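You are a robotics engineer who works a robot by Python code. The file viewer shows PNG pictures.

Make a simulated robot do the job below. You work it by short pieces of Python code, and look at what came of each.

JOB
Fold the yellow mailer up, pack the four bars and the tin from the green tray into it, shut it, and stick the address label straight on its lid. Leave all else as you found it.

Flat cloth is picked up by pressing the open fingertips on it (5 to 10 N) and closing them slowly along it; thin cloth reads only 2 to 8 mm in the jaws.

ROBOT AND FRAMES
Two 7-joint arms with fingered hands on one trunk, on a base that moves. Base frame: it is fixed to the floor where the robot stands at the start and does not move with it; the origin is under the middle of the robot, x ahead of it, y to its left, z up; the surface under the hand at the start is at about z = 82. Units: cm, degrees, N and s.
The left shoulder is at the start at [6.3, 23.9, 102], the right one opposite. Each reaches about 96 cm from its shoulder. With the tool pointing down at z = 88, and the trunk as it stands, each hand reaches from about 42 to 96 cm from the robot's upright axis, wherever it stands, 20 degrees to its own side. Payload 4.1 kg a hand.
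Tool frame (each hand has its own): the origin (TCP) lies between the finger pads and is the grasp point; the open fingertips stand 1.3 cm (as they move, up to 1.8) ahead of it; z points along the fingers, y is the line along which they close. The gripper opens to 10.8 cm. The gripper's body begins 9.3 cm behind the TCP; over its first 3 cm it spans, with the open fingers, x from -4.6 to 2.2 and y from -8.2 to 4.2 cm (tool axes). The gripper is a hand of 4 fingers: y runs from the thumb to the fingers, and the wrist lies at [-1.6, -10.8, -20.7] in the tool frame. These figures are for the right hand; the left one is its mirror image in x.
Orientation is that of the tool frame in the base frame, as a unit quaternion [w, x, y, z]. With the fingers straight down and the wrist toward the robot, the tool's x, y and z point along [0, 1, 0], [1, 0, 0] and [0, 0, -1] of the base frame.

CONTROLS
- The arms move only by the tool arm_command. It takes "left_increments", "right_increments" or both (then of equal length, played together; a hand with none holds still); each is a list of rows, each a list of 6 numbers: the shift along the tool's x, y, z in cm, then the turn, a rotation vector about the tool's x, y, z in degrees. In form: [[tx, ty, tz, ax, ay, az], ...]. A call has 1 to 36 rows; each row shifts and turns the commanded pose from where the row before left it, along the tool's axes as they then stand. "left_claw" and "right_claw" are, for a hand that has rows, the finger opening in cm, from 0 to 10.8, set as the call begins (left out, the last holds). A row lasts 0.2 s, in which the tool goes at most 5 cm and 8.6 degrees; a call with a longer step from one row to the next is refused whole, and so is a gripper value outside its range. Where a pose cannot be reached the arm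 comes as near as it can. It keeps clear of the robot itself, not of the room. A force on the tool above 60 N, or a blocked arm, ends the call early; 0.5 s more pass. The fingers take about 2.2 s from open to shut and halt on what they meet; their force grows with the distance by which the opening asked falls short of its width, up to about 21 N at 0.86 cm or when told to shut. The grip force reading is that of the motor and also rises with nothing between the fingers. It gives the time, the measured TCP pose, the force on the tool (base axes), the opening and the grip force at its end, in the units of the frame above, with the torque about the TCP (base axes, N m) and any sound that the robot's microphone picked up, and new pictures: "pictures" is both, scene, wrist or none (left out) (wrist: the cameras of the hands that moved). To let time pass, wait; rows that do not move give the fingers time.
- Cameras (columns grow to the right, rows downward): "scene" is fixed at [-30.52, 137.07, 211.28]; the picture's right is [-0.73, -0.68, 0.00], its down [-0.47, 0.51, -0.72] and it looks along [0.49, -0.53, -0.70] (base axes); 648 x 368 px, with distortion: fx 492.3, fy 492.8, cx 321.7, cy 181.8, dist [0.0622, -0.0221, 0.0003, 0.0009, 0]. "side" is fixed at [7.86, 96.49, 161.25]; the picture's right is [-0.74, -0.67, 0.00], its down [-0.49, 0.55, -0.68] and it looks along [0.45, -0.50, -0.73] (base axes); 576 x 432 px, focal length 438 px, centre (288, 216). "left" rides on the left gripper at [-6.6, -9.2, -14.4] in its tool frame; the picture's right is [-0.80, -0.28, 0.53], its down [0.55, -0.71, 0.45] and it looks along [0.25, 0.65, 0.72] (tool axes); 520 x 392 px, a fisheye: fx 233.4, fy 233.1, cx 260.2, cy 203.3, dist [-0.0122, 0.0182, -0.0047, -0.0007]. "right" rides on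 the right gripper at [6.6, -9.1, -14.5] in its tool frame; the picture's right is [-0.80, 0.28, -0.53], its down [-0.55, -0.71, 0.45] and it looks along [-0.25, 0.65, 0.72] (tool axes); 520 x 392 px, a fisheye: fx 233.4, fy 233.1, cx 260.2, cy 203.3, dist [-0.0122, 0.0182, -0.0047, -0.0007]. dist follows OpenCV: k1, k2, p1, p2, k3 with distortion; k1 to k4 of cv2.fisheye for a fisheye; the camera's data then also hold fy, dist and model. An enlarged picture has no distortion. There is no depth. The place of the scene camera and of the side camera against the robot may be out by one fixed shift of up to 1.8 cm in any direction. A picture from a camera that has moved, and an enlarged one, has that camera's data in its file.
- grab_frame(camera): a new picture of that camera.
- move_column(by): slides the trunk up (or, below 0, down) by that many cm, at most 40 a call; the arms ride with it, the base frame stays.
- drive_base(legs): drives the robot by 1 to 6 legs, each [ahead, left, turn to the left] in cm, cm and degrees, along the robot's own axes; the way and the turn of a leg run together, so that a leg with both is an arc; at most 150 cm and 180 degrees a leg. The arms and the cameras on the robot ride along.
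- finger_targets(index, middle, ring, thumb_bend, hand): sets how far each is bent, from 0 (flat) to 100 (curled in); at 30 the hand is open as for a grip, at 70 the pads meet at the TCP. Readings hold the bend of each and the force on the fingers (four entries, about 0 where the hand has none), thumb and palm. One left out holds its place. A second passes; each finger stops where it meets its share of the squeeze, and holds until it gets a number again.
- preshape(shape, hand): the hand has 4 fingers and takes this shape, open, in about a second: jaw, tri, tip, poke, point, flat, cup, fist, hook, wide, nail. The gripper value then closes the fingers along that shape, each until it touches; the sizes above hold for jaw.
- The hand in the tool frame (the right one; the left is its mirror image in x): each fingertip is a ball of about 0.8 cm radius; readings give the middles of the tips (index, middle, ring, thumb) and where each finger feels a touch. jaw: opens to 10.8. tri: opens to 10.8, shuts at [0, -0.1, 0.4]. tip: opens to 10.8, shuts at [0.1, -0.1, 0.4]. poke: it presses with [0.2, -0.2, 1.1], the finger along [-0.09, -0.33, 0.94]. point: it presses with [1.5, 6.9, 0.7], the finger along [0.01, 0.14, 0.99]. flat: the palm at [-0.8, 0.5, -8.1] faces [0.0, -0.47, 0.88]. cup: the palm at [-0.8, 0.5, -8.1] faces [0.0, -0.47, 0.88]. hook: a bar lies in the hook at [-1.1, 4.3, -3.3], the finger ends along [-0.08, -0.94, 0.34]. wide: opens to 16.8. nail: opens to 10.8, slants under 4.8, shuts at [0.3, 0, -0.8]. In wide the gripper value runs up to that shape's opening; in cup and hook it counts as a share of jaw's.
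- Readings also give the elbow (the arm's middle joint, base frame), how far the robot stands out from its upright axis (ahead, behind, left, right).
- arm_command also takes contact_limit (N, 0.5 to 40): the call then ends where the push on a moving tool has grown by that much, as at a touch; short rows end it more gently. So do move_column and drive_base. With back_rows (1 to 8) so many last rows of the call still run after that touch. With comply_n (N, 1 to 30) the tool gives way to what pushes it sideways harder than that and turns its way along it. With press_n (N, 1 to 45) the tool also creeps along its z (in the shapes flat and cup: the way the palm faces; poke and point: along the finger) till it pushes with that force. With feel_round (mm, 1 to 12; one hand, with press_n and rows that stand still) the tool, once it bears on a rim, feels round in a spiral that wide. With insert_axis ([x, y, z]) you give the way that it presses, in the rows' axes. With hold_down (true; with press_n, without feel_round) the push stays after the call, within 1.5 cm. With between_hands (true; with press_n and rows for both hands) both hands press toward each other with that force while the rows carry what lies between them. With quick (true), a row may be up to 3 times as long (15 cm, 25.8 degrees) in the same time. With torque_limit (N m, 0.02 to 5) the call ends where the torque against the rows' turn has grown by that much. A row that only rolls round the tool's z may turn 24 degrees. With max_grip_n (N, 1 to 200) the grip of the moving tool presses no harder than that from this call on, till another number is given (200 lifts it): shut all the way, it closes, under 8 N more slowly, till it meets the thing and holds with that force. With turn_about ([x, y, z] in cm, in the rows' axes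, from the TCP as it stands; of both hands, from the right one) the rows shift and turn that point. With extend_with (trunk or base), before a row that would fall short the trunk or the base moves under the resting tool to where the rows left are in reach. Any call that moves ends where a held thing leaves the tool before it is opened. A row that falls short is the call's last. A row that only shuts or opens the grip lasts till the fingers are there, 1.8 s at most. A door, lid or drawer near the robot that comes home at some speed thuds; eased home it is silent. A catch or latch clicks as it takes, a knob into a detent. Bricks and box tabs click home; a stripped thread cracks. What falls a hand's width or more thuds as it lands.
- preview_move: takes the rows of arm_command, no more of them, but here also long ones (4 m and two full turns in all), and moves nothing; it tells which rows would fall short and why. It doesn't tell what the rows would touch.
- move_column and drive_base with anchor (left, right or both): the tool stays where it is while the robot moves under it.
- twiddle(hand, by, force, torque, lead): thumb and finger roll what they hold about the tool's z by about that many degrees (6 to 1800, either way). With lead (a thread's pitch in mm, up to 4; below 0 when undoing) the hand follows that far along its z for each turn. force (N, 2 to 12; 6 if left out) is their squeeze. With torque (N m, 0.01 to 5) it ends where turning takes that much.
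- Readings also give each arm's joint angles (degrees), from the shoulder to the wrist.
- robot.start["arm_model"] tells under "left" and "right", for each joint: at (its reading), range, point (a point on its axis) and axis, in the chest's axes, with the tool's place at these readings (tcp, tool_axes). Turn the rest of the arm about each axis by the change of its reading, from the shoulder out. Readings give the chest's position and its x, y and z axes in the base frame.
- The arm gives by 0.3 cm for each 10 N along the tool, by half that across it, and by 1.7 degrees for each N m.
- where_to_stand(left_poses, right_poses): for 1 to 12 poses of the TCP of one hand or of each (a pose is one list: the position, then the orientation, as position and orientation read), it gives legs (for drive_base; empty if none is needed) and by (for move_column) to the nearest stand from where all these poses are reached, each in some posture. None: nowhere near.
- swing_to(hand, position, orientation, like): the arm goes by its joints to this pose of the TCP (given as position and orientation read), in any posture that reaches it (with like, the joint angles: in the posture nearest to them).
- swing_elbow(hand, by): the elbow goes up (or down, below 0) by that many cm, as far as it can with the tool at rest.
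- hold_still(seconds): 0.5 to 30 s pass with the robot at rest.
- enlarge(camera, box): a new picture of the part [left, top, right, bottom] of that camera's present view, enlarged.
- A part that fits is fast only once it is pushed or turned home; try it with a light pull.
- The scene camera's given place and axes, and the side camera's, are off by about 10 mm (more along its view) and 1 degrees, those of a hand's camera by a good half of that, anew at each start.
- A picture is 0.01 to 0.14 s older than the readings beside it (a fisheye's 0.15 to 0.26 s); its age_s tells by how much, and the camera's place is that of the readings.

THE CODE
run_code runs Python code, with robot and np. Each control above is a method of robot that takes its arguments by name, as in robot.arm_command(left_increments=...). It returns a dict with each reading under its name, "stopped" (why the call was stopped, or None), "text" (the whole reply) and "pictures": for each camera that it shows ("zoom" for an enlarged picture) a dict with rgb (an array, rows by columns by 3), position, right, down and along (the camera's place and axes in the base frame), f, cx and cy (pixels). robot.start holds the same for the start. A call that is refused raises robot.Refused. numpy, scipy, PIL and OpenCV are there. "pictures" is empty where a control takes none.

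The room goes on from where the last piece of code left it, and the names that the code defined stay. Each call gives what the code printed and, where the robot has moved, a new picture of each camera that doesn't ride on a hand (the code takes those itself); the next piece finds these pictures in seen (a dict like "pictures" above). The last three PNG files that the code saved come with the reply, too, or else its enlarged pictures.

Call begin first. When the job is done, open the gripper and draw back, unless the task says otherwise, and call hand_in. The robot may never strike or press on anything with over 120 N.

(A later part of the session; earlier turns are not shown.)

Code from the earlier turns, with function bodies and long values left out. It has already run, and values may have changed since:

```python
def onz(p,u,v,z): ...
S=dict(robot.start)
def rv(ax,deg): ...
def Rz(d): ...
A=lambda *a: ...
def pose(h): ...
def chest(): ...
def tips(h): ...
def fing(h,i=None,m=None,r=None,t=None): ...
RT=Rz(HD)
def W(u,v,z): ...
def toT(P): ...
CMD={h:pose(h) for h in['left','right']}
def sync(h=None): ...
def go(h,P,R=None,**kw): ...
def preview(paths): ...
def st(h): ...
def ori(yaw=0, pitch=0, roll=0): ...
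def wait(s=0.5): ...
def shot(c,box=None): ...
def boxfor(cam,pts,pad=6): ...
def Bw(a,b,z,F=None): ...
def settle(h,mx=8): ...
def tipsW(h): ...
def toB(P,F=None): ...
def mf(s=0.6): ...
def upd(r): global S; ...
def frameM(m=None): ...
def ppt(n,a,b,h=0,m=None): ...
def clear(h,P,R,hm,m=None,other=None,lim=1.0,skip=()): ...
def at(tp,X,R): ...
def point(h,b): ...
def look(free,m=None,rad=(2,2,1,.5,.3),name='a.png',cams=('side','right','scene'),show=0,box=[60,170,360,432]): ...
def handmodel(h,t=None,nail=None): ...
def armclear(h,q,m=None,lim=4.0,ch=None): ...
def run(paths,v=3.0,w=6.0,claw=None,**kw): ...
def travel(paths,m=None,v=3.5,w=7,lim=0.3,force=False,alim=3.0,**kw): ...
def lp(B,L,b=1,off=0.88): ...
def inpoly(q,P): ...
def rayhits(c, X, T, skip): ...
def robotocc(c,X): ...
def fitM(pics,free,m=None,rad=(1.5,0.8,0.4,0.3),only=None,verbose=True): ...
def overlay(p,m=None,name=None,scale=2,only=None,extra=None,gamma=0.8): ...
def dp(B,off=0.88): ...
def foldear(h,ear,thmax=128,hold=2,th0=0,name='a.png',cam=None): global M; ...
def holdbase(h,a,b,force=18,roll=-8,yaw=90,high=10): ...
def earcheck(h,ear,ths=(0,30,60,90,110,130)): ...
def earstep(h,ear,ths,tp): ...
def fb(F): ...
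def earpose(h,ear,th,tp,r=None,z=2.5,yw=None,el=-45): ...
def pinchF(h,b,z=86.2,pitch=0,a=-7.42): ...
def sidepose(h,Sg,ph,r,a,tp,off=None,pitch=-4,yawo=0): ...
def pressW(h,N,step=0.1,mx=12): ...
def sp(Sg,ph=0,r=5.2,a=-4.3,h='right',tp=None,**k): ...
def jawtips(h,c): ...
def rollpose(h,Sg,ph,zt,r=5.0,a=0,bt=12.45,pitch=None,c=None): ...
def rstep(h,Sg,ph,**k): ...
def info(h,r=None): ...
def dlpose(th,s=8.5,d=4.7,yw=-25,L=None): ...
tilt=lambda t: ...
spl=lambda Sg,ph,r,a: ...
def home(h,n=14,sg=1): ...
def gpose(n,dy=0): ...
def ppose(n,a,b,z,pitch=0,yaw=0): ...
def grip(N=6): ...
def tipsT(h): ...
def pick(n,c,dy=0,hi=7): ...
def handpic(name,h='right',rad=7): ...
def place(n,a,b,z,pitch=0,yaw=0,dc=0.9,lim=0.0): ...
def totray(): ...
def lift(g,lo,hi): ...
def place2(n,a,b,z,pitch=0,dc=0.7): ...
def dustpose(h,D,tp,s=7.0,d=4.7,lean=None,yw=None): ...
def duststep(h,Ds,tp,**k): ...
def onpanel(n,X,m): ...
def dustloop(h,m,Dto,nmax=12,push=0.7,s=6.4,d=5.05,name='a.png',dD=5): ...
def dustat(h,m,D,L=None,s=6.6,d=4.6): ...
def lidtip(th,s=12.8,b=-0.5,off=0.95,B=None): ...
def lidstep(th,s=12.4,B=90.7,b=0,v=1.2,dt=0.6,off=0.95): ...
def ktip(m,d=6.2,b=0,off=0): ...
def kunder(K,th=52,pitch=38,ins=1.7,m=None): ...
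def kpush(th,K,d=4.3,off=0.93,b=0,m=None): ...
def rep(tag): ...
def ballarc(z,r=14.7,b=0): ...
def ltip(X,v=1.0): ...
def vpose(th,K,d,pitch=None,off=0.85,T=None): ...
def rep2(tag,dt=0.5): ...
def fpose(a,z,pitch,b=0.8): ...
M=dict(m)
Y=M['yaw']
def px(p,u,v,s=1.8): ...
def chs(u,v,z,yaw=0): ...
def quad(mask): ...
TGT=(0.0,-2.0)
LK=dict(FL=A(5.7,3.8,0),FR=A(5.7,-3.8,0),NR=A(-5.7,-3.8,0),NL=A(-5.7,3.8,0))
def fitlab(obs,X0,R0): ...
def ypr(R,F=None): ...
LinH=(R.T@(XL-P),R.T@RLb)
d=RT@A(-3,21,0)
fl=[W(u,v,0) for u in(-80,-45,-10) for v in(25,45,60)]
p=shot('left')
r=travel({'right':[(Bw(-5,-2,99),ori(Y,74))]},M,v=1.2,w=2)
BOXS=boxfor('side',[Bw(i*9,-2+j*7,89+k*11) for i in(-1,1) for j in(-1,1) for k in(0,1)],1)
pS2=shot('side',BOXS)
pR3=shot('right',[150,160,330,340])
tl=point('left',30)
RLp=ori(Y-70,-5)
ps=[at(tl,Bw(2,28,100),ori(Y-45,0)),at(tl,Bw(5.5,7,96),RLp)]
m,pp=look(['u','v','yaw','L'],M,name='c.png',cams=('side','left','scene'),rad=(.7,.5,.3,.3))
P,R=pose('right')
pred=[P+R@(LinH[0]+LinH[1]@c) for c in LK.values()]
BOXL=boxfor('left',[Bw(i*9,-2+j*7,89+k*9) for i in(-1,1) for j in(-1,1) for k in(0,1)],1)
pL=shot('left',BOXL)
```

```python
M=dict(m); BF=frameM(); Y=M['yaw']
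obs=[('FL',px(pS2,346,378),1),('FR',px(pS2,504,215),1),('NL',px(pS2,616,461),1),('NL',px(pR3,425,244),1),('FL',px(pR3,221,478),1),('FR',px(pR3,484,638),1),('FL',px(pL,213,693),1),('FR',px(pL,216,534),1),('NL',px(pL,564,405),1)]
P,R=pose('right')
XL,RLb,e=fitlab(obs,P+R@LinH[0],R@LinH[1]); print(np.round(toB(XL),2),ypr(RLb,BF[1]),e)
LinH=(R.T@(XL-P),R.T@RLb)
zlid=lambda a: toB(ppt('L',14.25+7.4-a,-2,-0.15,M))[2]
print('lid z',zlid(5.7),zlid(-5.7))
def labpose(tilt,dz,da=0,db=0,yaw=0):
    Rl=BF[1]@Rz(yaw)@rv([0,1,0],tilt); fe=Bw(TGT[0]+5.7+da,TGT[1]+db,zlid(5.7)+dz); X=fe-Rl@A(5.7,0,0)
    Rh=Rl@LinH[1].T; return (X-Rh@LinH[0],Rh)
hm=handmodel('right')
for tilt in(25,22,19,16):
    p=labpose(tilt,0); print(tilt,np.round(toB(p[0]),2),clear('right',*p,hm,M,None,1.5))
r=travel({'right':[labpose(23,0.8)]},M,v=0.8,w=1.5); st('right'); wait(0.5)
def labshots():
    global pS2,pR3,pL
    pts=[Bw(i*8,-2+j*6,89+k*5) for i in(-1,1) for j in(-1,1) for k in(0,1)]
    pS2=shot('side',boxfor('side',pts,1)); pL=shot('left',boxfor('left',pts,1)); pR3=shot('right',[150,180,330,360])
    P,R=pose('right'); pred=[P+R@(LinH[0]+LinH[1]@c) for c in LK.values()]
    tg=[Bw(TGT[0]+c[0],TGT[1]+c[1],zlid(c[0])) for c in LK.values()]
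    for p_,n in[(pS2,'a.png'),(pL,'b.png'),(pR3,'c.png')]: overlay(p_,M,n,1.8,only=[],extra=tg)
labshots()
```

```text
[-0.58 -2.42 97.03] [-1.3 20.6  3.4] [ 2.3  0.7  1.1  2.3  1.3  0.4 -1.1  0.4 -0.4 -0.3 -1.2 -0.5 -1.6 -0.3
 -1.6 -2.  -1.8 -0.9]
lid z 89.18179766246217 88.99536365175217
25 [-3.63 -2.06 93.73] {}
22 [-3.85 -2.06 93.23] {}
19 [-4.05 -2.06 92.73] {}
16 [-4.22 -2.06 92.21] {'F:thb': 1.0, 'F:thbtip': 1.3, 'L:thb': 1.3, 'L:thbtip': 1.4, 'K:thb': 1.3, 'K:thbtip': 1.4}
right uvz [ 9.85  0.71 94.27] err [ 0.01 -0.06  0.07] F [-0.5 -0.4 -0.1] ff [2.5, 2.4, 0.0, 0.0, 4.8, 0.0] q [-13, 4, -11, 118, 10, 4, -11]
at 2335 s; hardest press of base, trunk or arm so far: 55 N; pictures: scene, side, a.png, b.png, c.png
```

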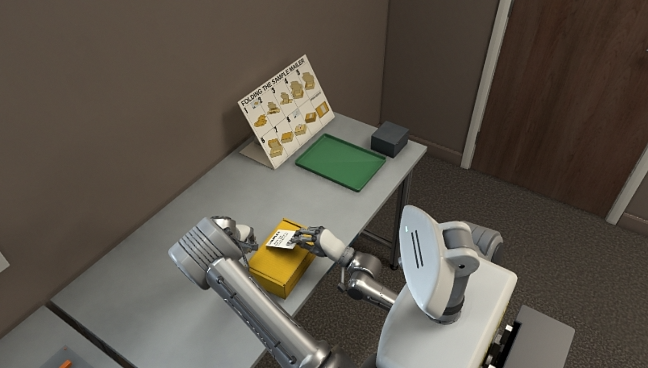

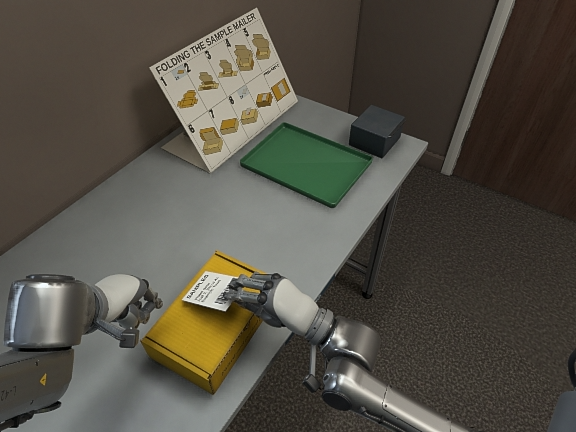

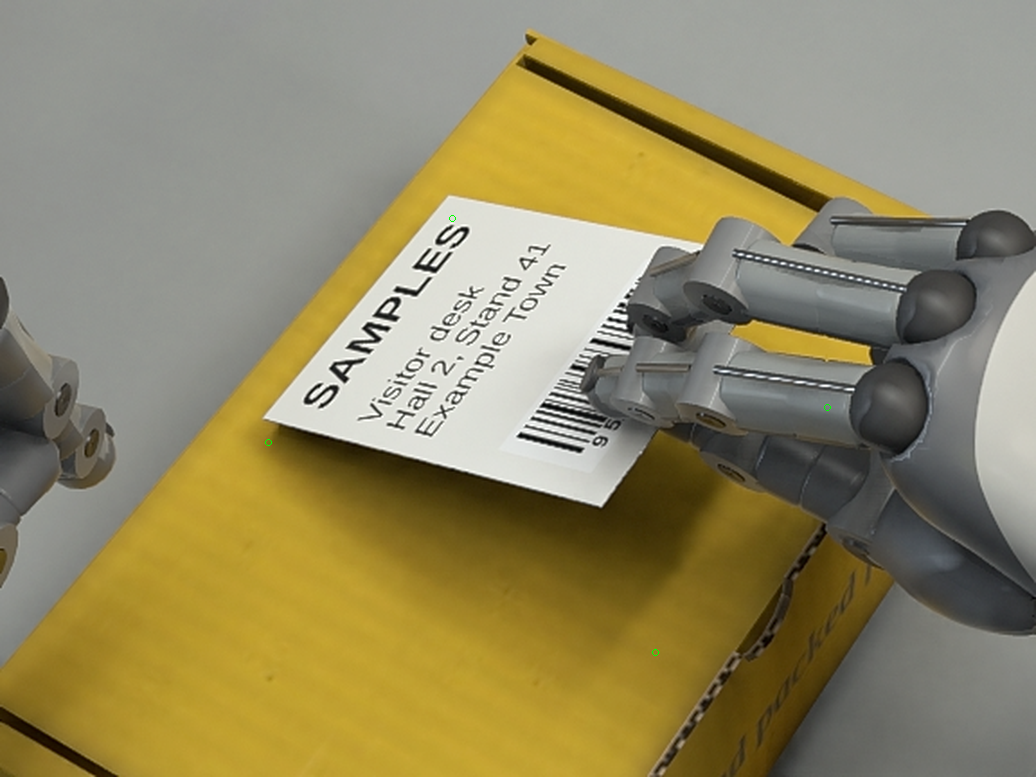

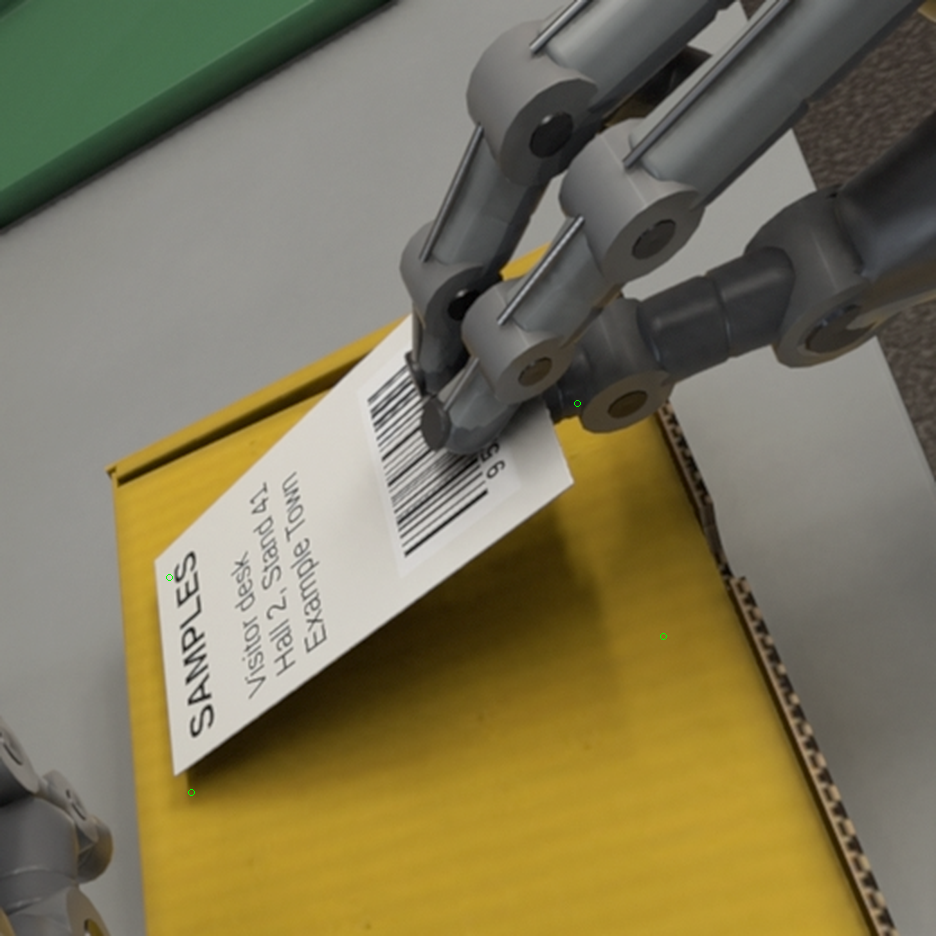

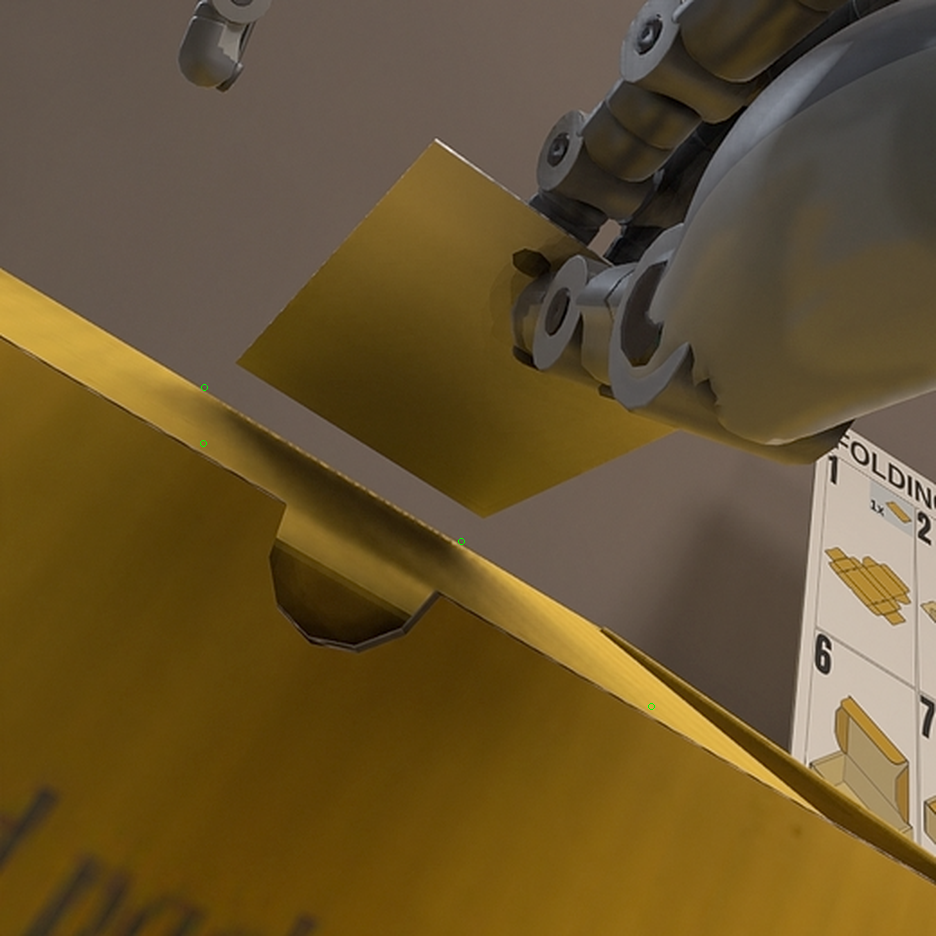

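```python
obs=[('FL',px(pS2,262,419),1),('FR',px(pS2,449,195),1),('NL',px(pS2,602,507),1),('NL',px(pR3,435,139),1),('FL',px(pR3,236,362),1),('FR',px(pR3,484,517),1),('FL',px(pL,174,776),1),('FR',px(pL,154,558),1),('NL',px(pL,574,482),1)]
P,R=pose('right')
XL,RLb,e=fitlab(obs,P+R@LinH[0],R@LinH[1]); print(np.round(toB(XL),2),ypr(RLb,BF[1]),e)
print({k:np.round(toB(XL+RLb@c),2).tolist() for k,c in LK.items()})
LinH=(R.T@(XL-P),R.T@RLb)
for tilt,dz in[(20,0.5),(19,0.25),(19,0.05)]:
    r=run({'right':[labpose(tilt,dz)]},v=0.4,w=1.0); f=mf(0.5)['right']; print(dz,f,S['right_finger forces'])
labshots()
```

```text
[ 0.56 -2.24 92.2 ] [ 0.6 23.   0.8] [ 1.4 -1.   0.2 -0.5  0.9 -0.7 -2.8 -0.  -1.8 -0.7 -1.3 -0.1  0.2 -1.8
 -0.3  0.2 -0.8 -1.7]
{'FL': [5.78, 1.61, 90.02], 'FR': [5.82, -5.99, 89.93], 'NR': [-4.67, -6.1, 94.38], 'NL': [-4.71, 1.5, 94.48]}
0.5 [-0.15 -0.14  0.3 ] [2.5, 2.4, 0.1, 0.0, 4.8, 0.0]
0.25 [-0.09 -0.26 -0.23] [2.6, 2.4, 0.0, 0.0, 5.0, 0.0]
0.05 [-0.13  0.32 -0.04] [2.5, 2.3, 0.0, 0.1, 4.8, 0.0]
at 2340 s; hardest press of base, trunk or arm so far: 55 N; pictures: scene, side, a.png, b.png, c.png
```

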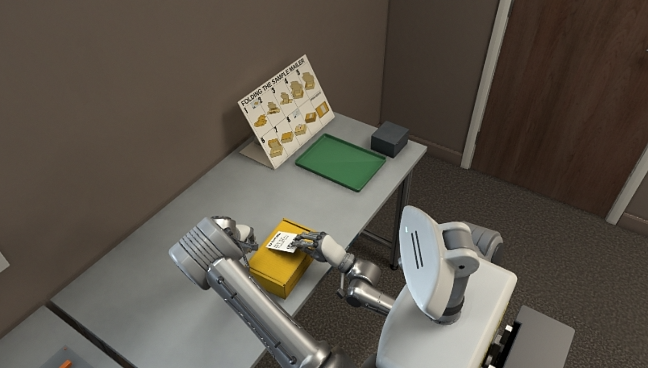

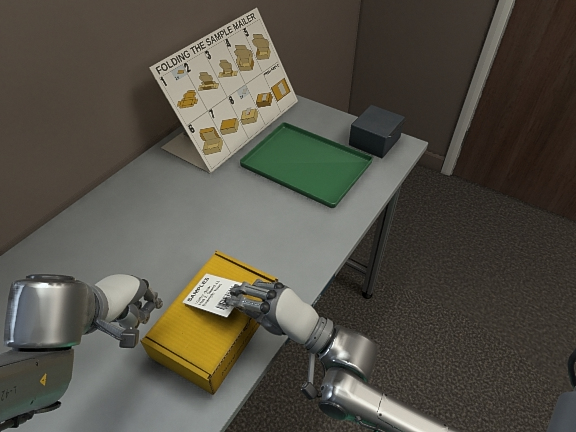

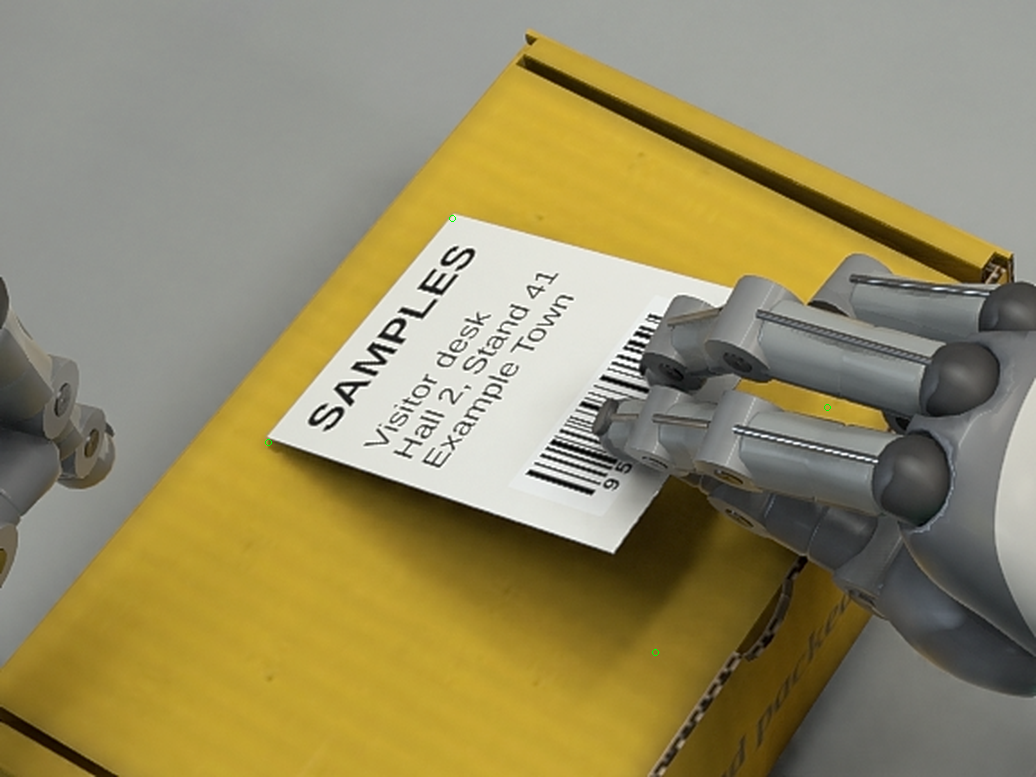

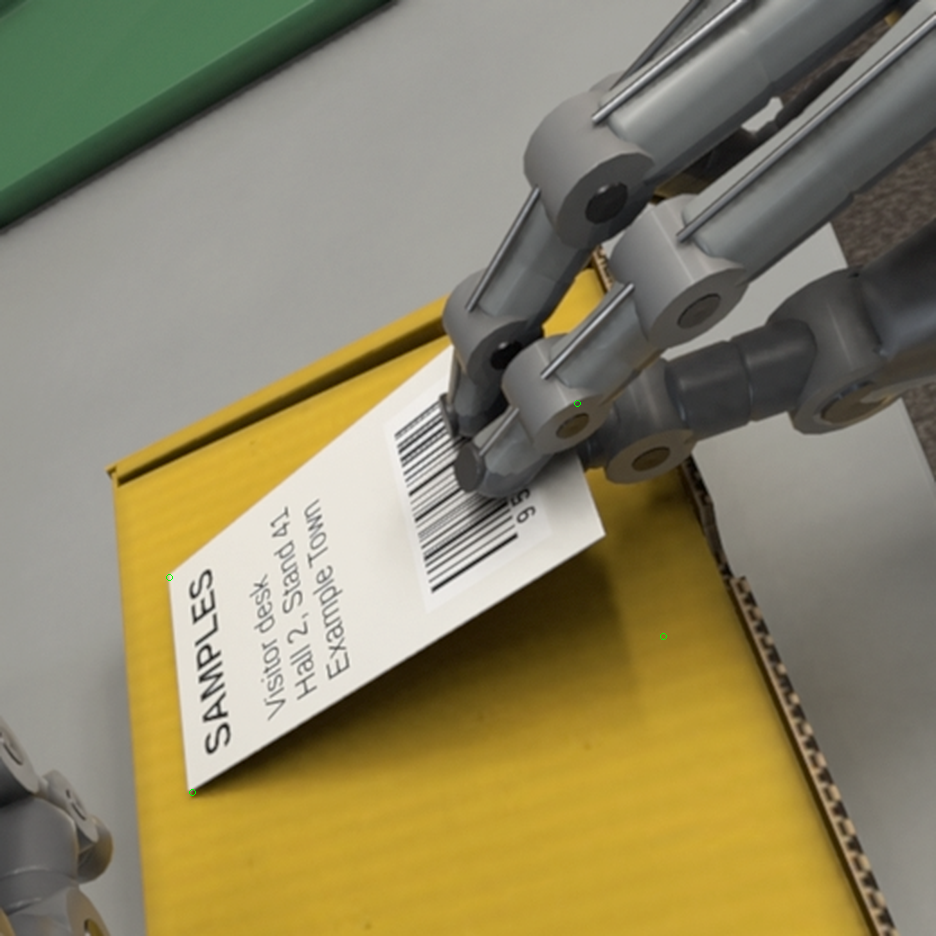

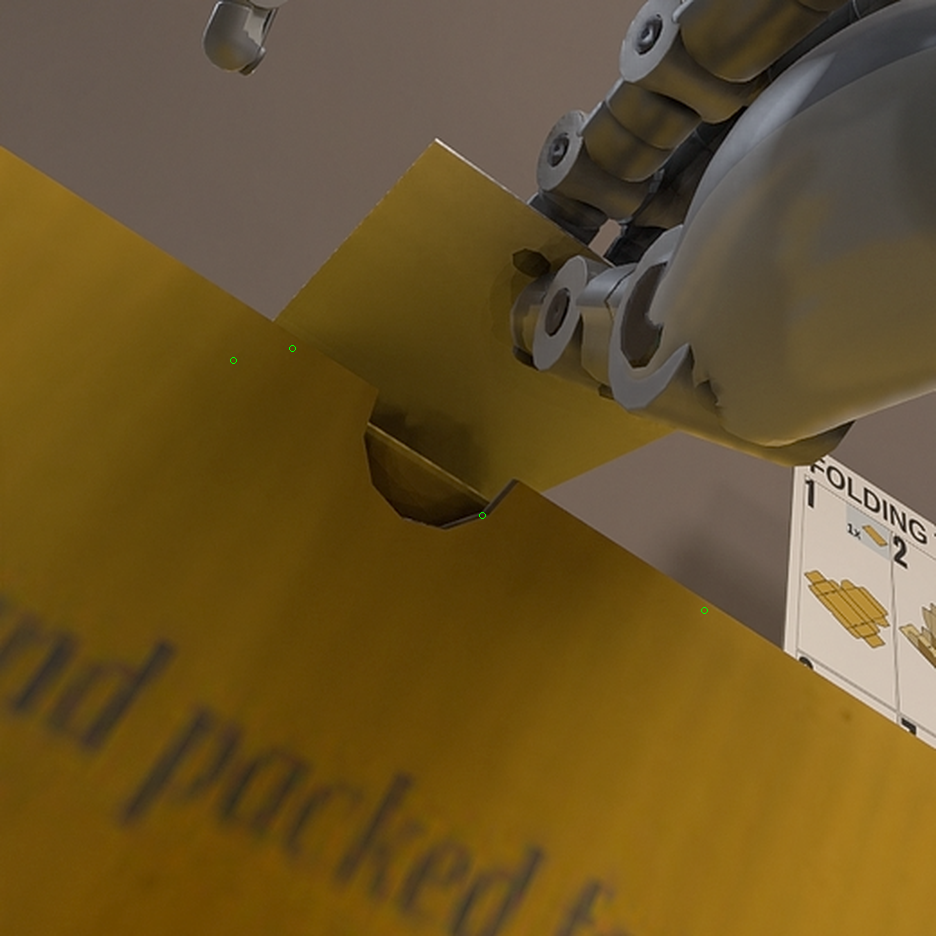

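```python
Rh0=CMD['right'][1].copy()
gL=A(-4.25,0.2,0)                         # pinch point in the label's frame
gH=LinH[0]+LinH[1]@gL
def lowpose(tilt,dp=0,dz=0):
    Rl=BF[1]@rv([0,1,0],tilt); fe=Bw(TGT[0]+5.7,TGT[1],zlid(5.7)+dz); Xg=fe+Rl@(gL-A(5.7,0,0))
    return at(gH,Xg,rv(BF[1][:,1],dp)@Rh0)
for tilt in(17.5,16,14.5,13.5):
    p=lowpose(tilt,1.0); print(tilt,clear('right',*p,hm,M,None,1.2))
    r=run({'right':[p]},v=0.3,w=1.0); f=mf(0.5)['right']; print('  ',f,S['right_finger forces'],np.round(toB(tipsW('right')[3]),2))
    if np.linalg.norm(f)>2: break
t=tips('left')[0]
travel({'left':[at(t,Bw(4.7,-2,92.0),RLp)]},M,v=2)
labshots()
```

```text
17.5 {}
   [ 0.24  0.21 -0.3 ] [2.5, 2.3, 0.0, 0.1, 4.7, 0.1] [-4.02 -1.8  91.64]
16 {}
   [ 0.04  0.02 -0.01] [2.6, 2.4, 0.0, 0.1, 4.9, 0.0] [-4.18 -1.89 91.44]
14.5 {'F:thb': 1.1}
   [-0.17  0.   -0.44] [2.5, 2.3, 0.1, 0.0, 4.7, 0.1] [-4.29 -1.88 90.92]
13.5 {'F:thb': 0.9, 'F:thbtip': 1.1, 'L:thb': 1.1, 'L:thbtip': 1.2, 'K:thb': 1.1}
   [0.51 0.26 0.09] [2.5, 2.5, 0.0, 0.0, 4.9, 0.0] [-4.4  -1.84 90.79]
at 2346 s; hardest press of base, trunk or arm so far: 55 N; pictures: scene, side, a.png, b.png, c.png
```

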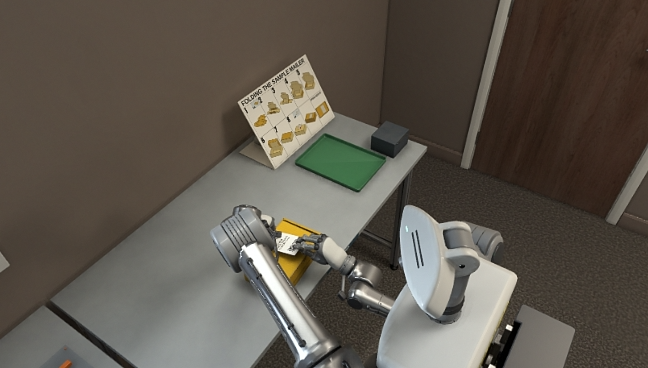

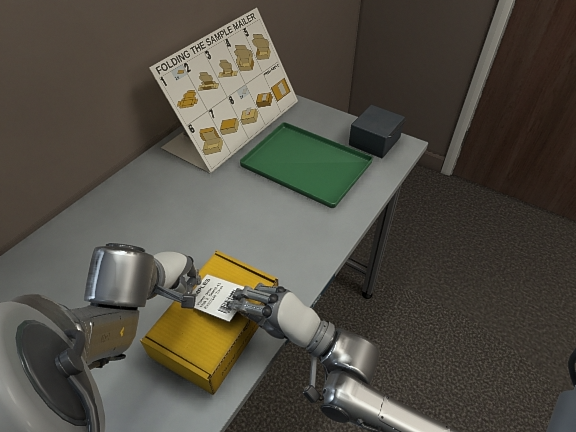

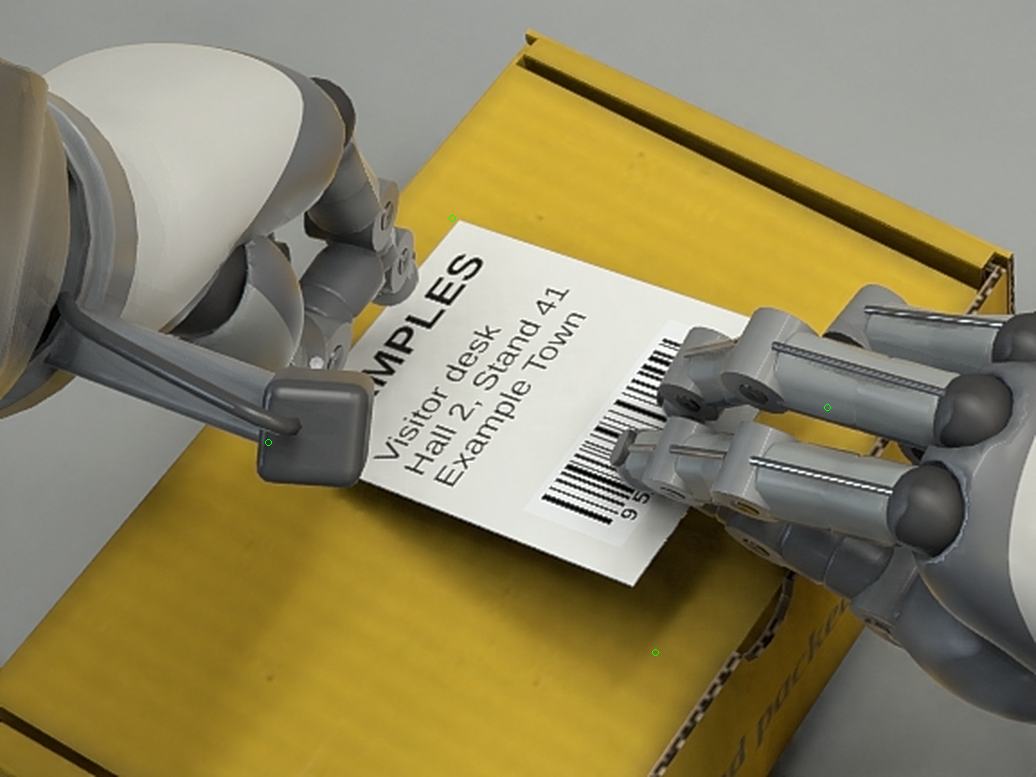

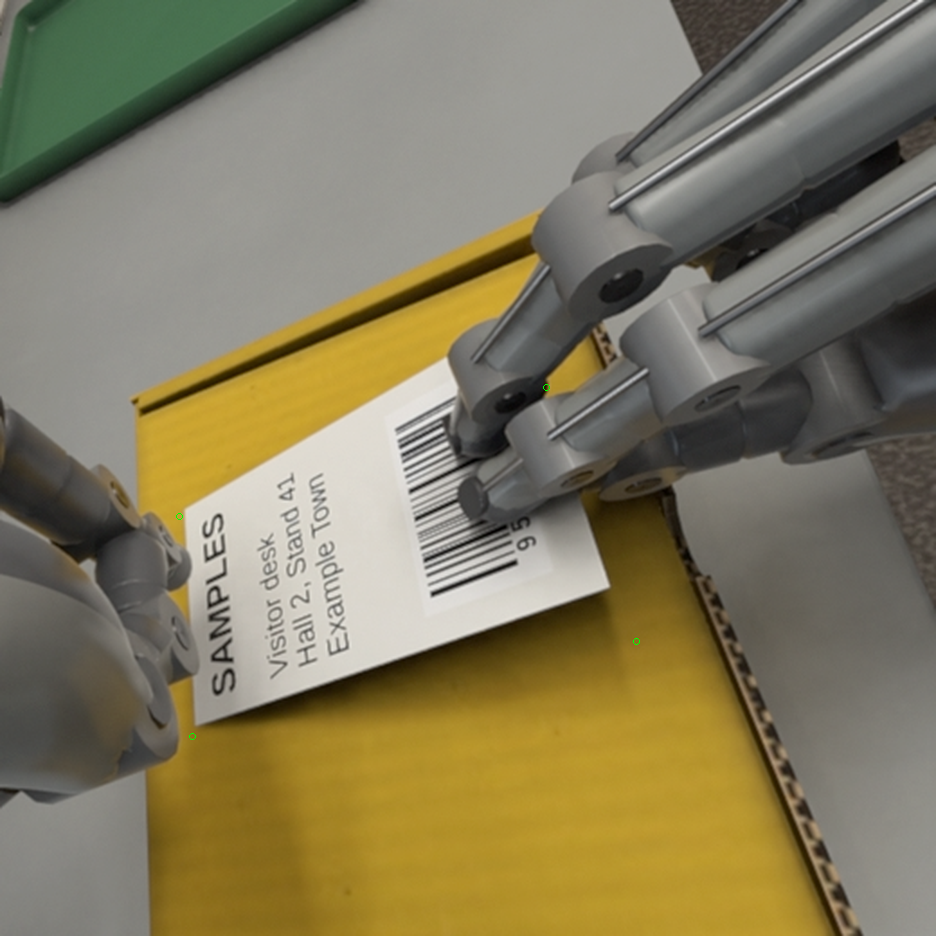

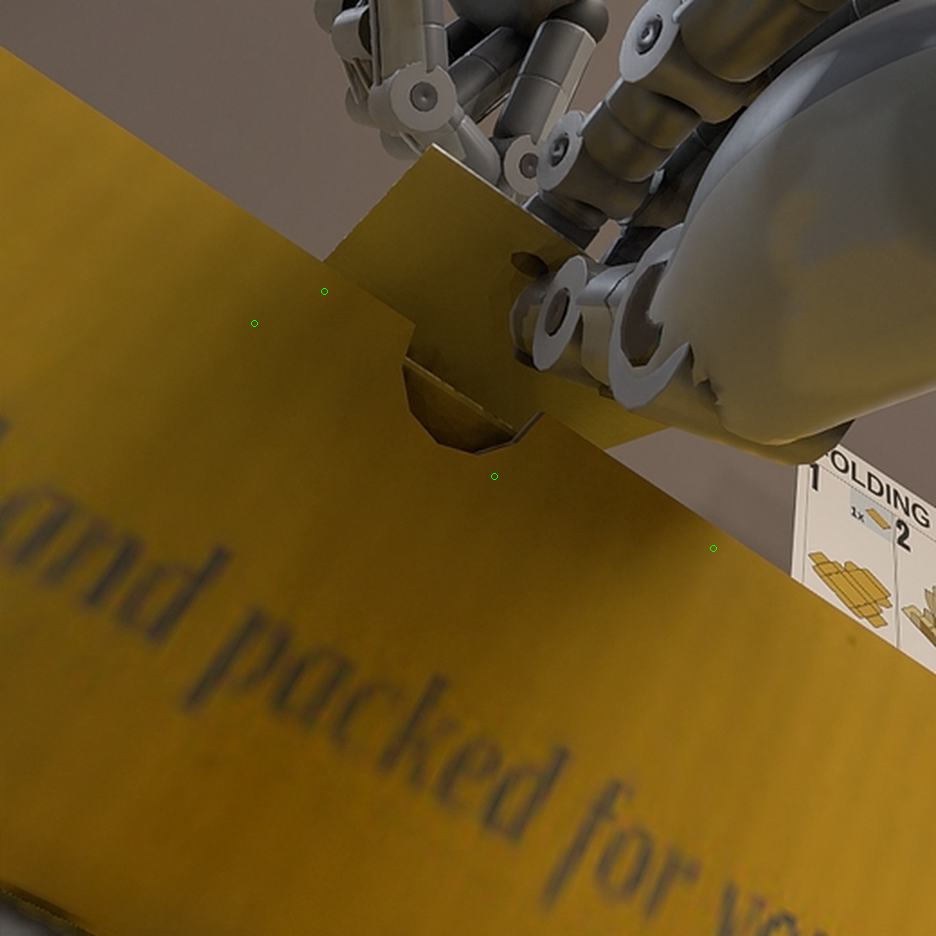

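```python
bp=lambda p,u,v,z: toB(onz(*px(p,u,v),z))
a1,a2=bp(pL,196,725,89.2),bp(pL,185,510,89.2); h1,h2=bp(pL,150,930,89.1),bp(pL,138,420,89.1)
ang=lambda p,q: np.degrees(np.arctan2(q[0]-p[0],p[1]-q[1]))
print(np.round([a1,a2,h1,h2],2),ang(a1,a2),ang(h1,h2))
go('right',CMD['right'][0]+Bw(0.2,0.05,0)-Bw(0,0,0),v=0.3)
t=tips('left')[0]; print(np.round(toB(tipsW('left')[0]),2))
run({'left':[at(t,Bw(4.7,-2,90.6),RLp)]},v=0.6)
print(np.round(toB(tipsW('left')[0]),2))
r=run({'left':[CMD['left']]*14},press_n=2.0,hold_down=True); print(r['text'][:1500])
f=mf(0.6); print(f,S['left_finger forces'],S['right_finger forces'],np.round(toB(tipsW('left')[0]),2))
labshots()
```

```text
[[  5.54   1.5   89.2 ]
 [  5.46  -5.96  89.2 ]
 [  7.37   6.84  89.1 ]
 [  7.24 -10.75  89.1 ]] -0.6633728726156912 -0.4273311784480064
[ 4.78 -2.27 91.91]
[ 4.72 -2.24 90.69]
  >> ['left_still pressing with: 2']
time_s: 2351.8
left_position: [49.16, 79.4, 90.86]
left_orientation: [-0.04, 0.958, 0.284, -0.008]
left_wrist_force: [1.5, 0.6, 2.4]
left_mean force: [0.47, -0.09, 0.98]
left_still pressing with: 2
left_moment: [-0.16, -0.09, 0.1]
left_opening: 2.7
left_gripper_force: 1.4
left_shape: fingers
left_bend: [30.0, 99.0, 100.0, 99.0]
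left_finger forces: [3.0, 0.1, 0.0, 0.0, 0.1, 0.0]
left_fingertips: [[-1.02, 6.03, 0.37], [1.07, -0.82, -5.99], [2.68, -1.05, -6.66], [-1.14, 3.34, -2.83]]
left_touch: [[-1.12, 6.12, 0.97], -, -, -]
left_joint angles: [112.1, 6.2, -142.0, 77.8, 48.1, 9.5, 87.6]
left_elbow: [24.73, 103.73, 135.23]
right_position: [42.63, 72.31, 91.84]
right_orientation: [0.392, 0.468, 0.641, 0.465]
right_wrist_force: [-1.6, 0.2, -0.3]
right_mean force: [-0.21, 0.19, -0.18]
right_moment: [0.02, 0.0, 0.0]
right_opening: 0.0
right_gripper_force: 5.2
right_shape: tri
right_bend: [70.0, 71.0, 100.0, 70.0]
right_finger forces: [2.6, 2.4, 0.0, 0.1, 5.1, 0.0]
right_fingertips: [[0.87, 0.54, 0.42], [-0.91, 0.39, 0.41], [-2.73, -0.37, -7.07], [0.1, -0.9, 0.32]]
right_touch: [[1.03, -0.12, 0.38], [-0.87, -0.19, 0.41], -, [0.12, -0.23, 0.22]]
right_joint angles: [-13.5, 4.2, -11.9, 111.6, 5.8, 14.0, -8.4]
right_elbow: [-12.87, 61.24, 86.11]
left joints allow a turn about the tool's z of: [50.0, -80.0]
trunk travel left (down, up): [-74.5, 19.5]
robot x, y, heading: [-17.49, 87.16, 8.4]
stands out: [70.9, 28.9, 31.5, 31.9]
chest position: [-17.1, 86.61, 123.78]
chest axes: [[0.989, 
{'left': array([0.77, 0.17, 3.03]), 'right': array([-0.81,  0.17, -0.01])} [2.1, 0.0, 0.1, 0.0, 0.0, 0.0] [2.5, 2.5, 0.0, 0.0, 5.2, 0.0] [ 4.9  -2.25 89.96]
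at 2352 s; hardest press of base, trunk or arm so far: 55 N; pictures: scene, side, a.png, b.png, c.png
```

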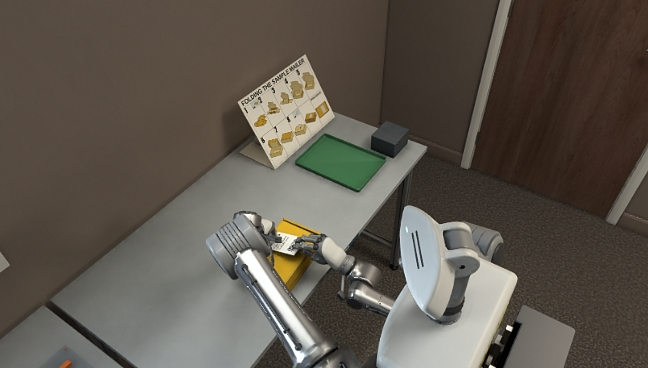

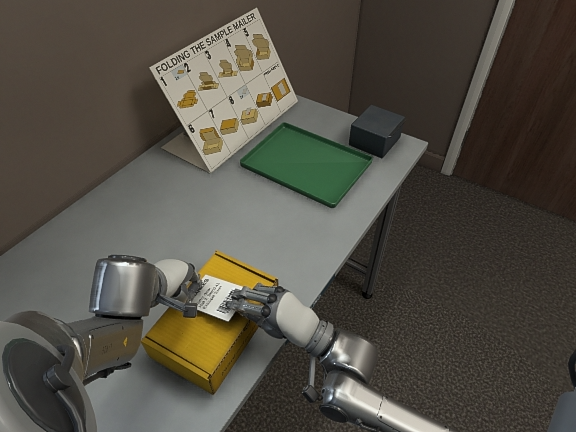

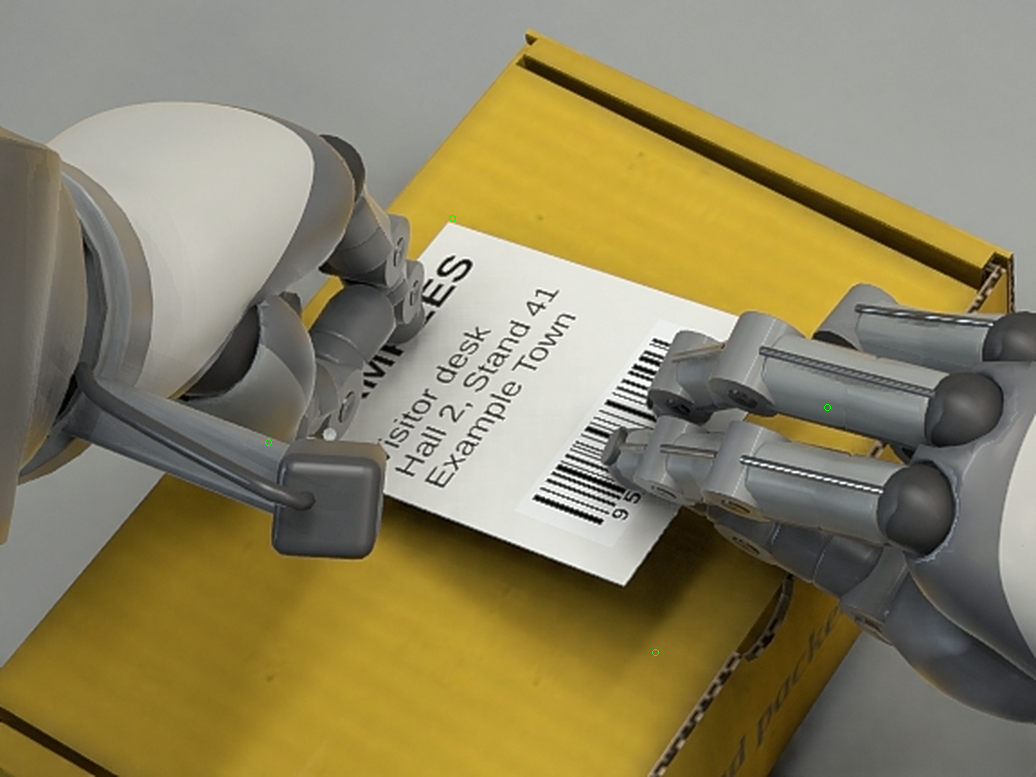

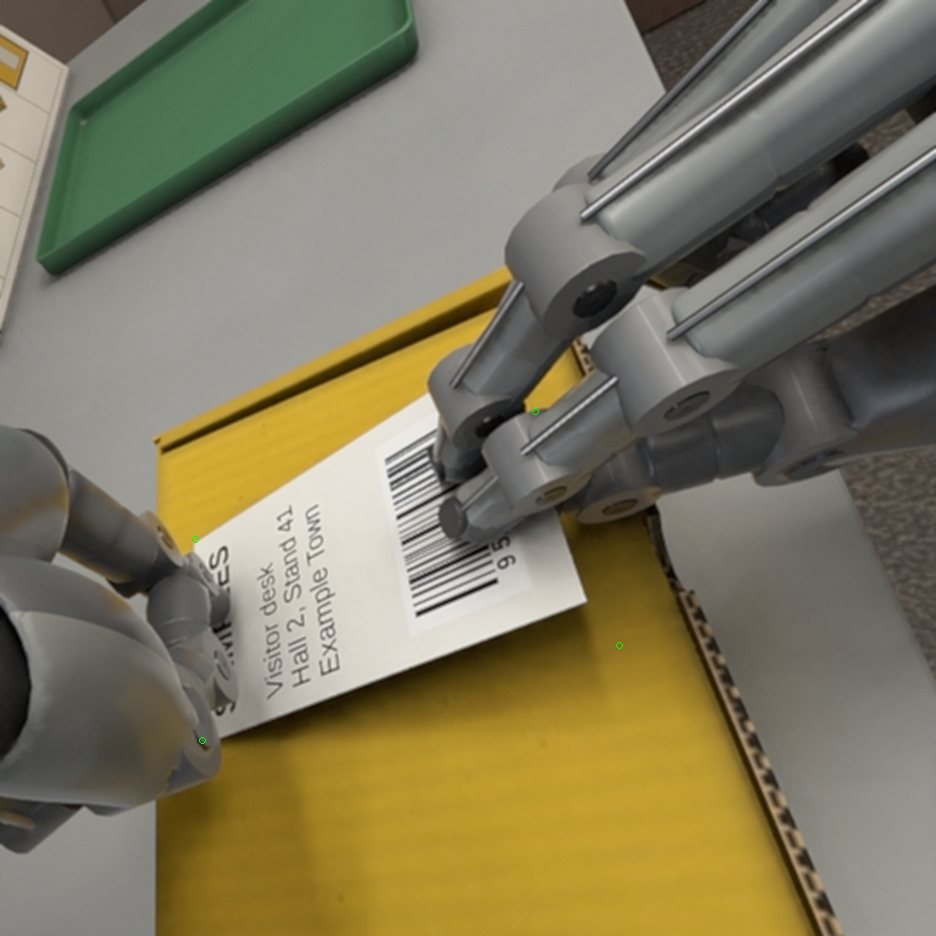

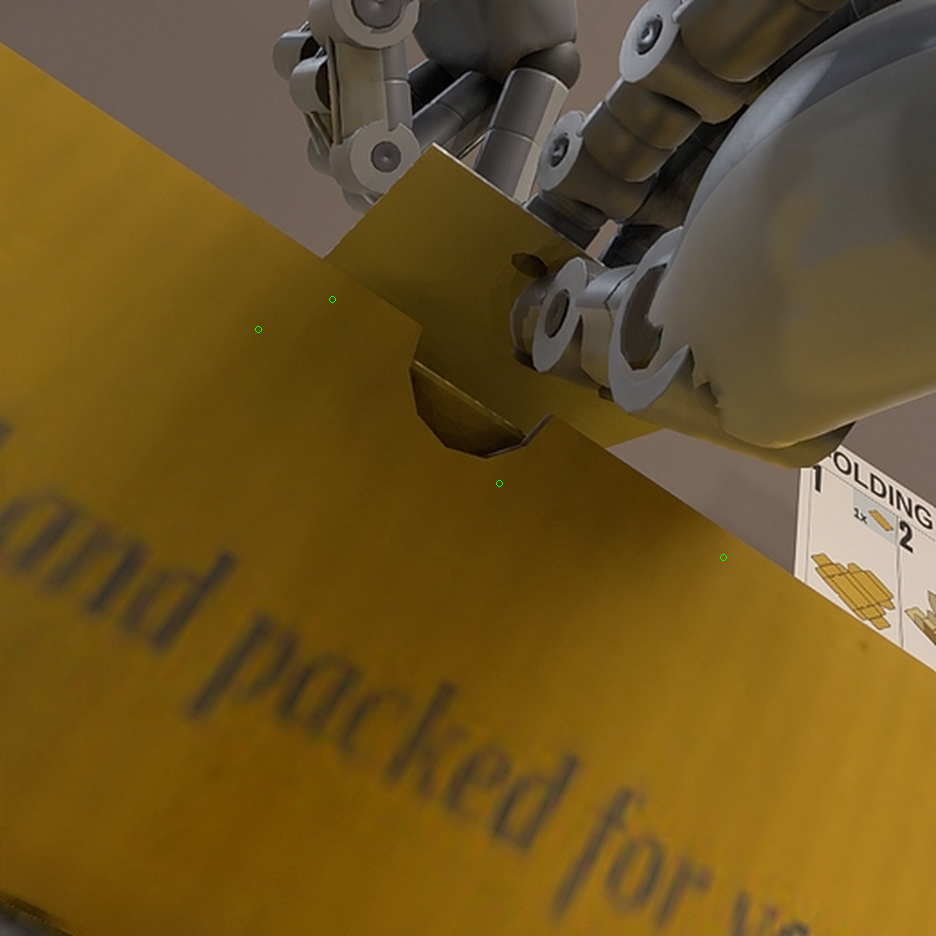

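```python
r=fing('right',i=60,m=60); settle('right'); print([l for l in r['text'].split('\n') if 'pressing' in l or 'heard' in l])
f=mf(0.6); print(f,S['left_finger forces'],S['right_finger forces'],np.round(toB(tipsW('left')[0]),2),np.round(toB(tipsW('right')),2).tolist())
labshots()
```

```text
['left_still pressing with: 2']
{'left': array([-0.33, -1.12,  2.59]), 'right': array([-0.11,  0.02, -0.06])} [2.6, 0.0, 0.0, 0.0, 0.0, 0.0] [0.0, 0.0, 0.0, 0.0, 0.0, 0.0] [ 4.61 -2.15 89.66] [[-3.35, -0.86, 93.7], [-3.27, -2.67, 93.84], [-11.06, -4.64, 93.52], [-4.15, -1.76, 90.88]]
at 2356 s; hardest press of base, trunk or arm so far: 55 N; pictures: scene, side, a.png, b.png, c.png
```

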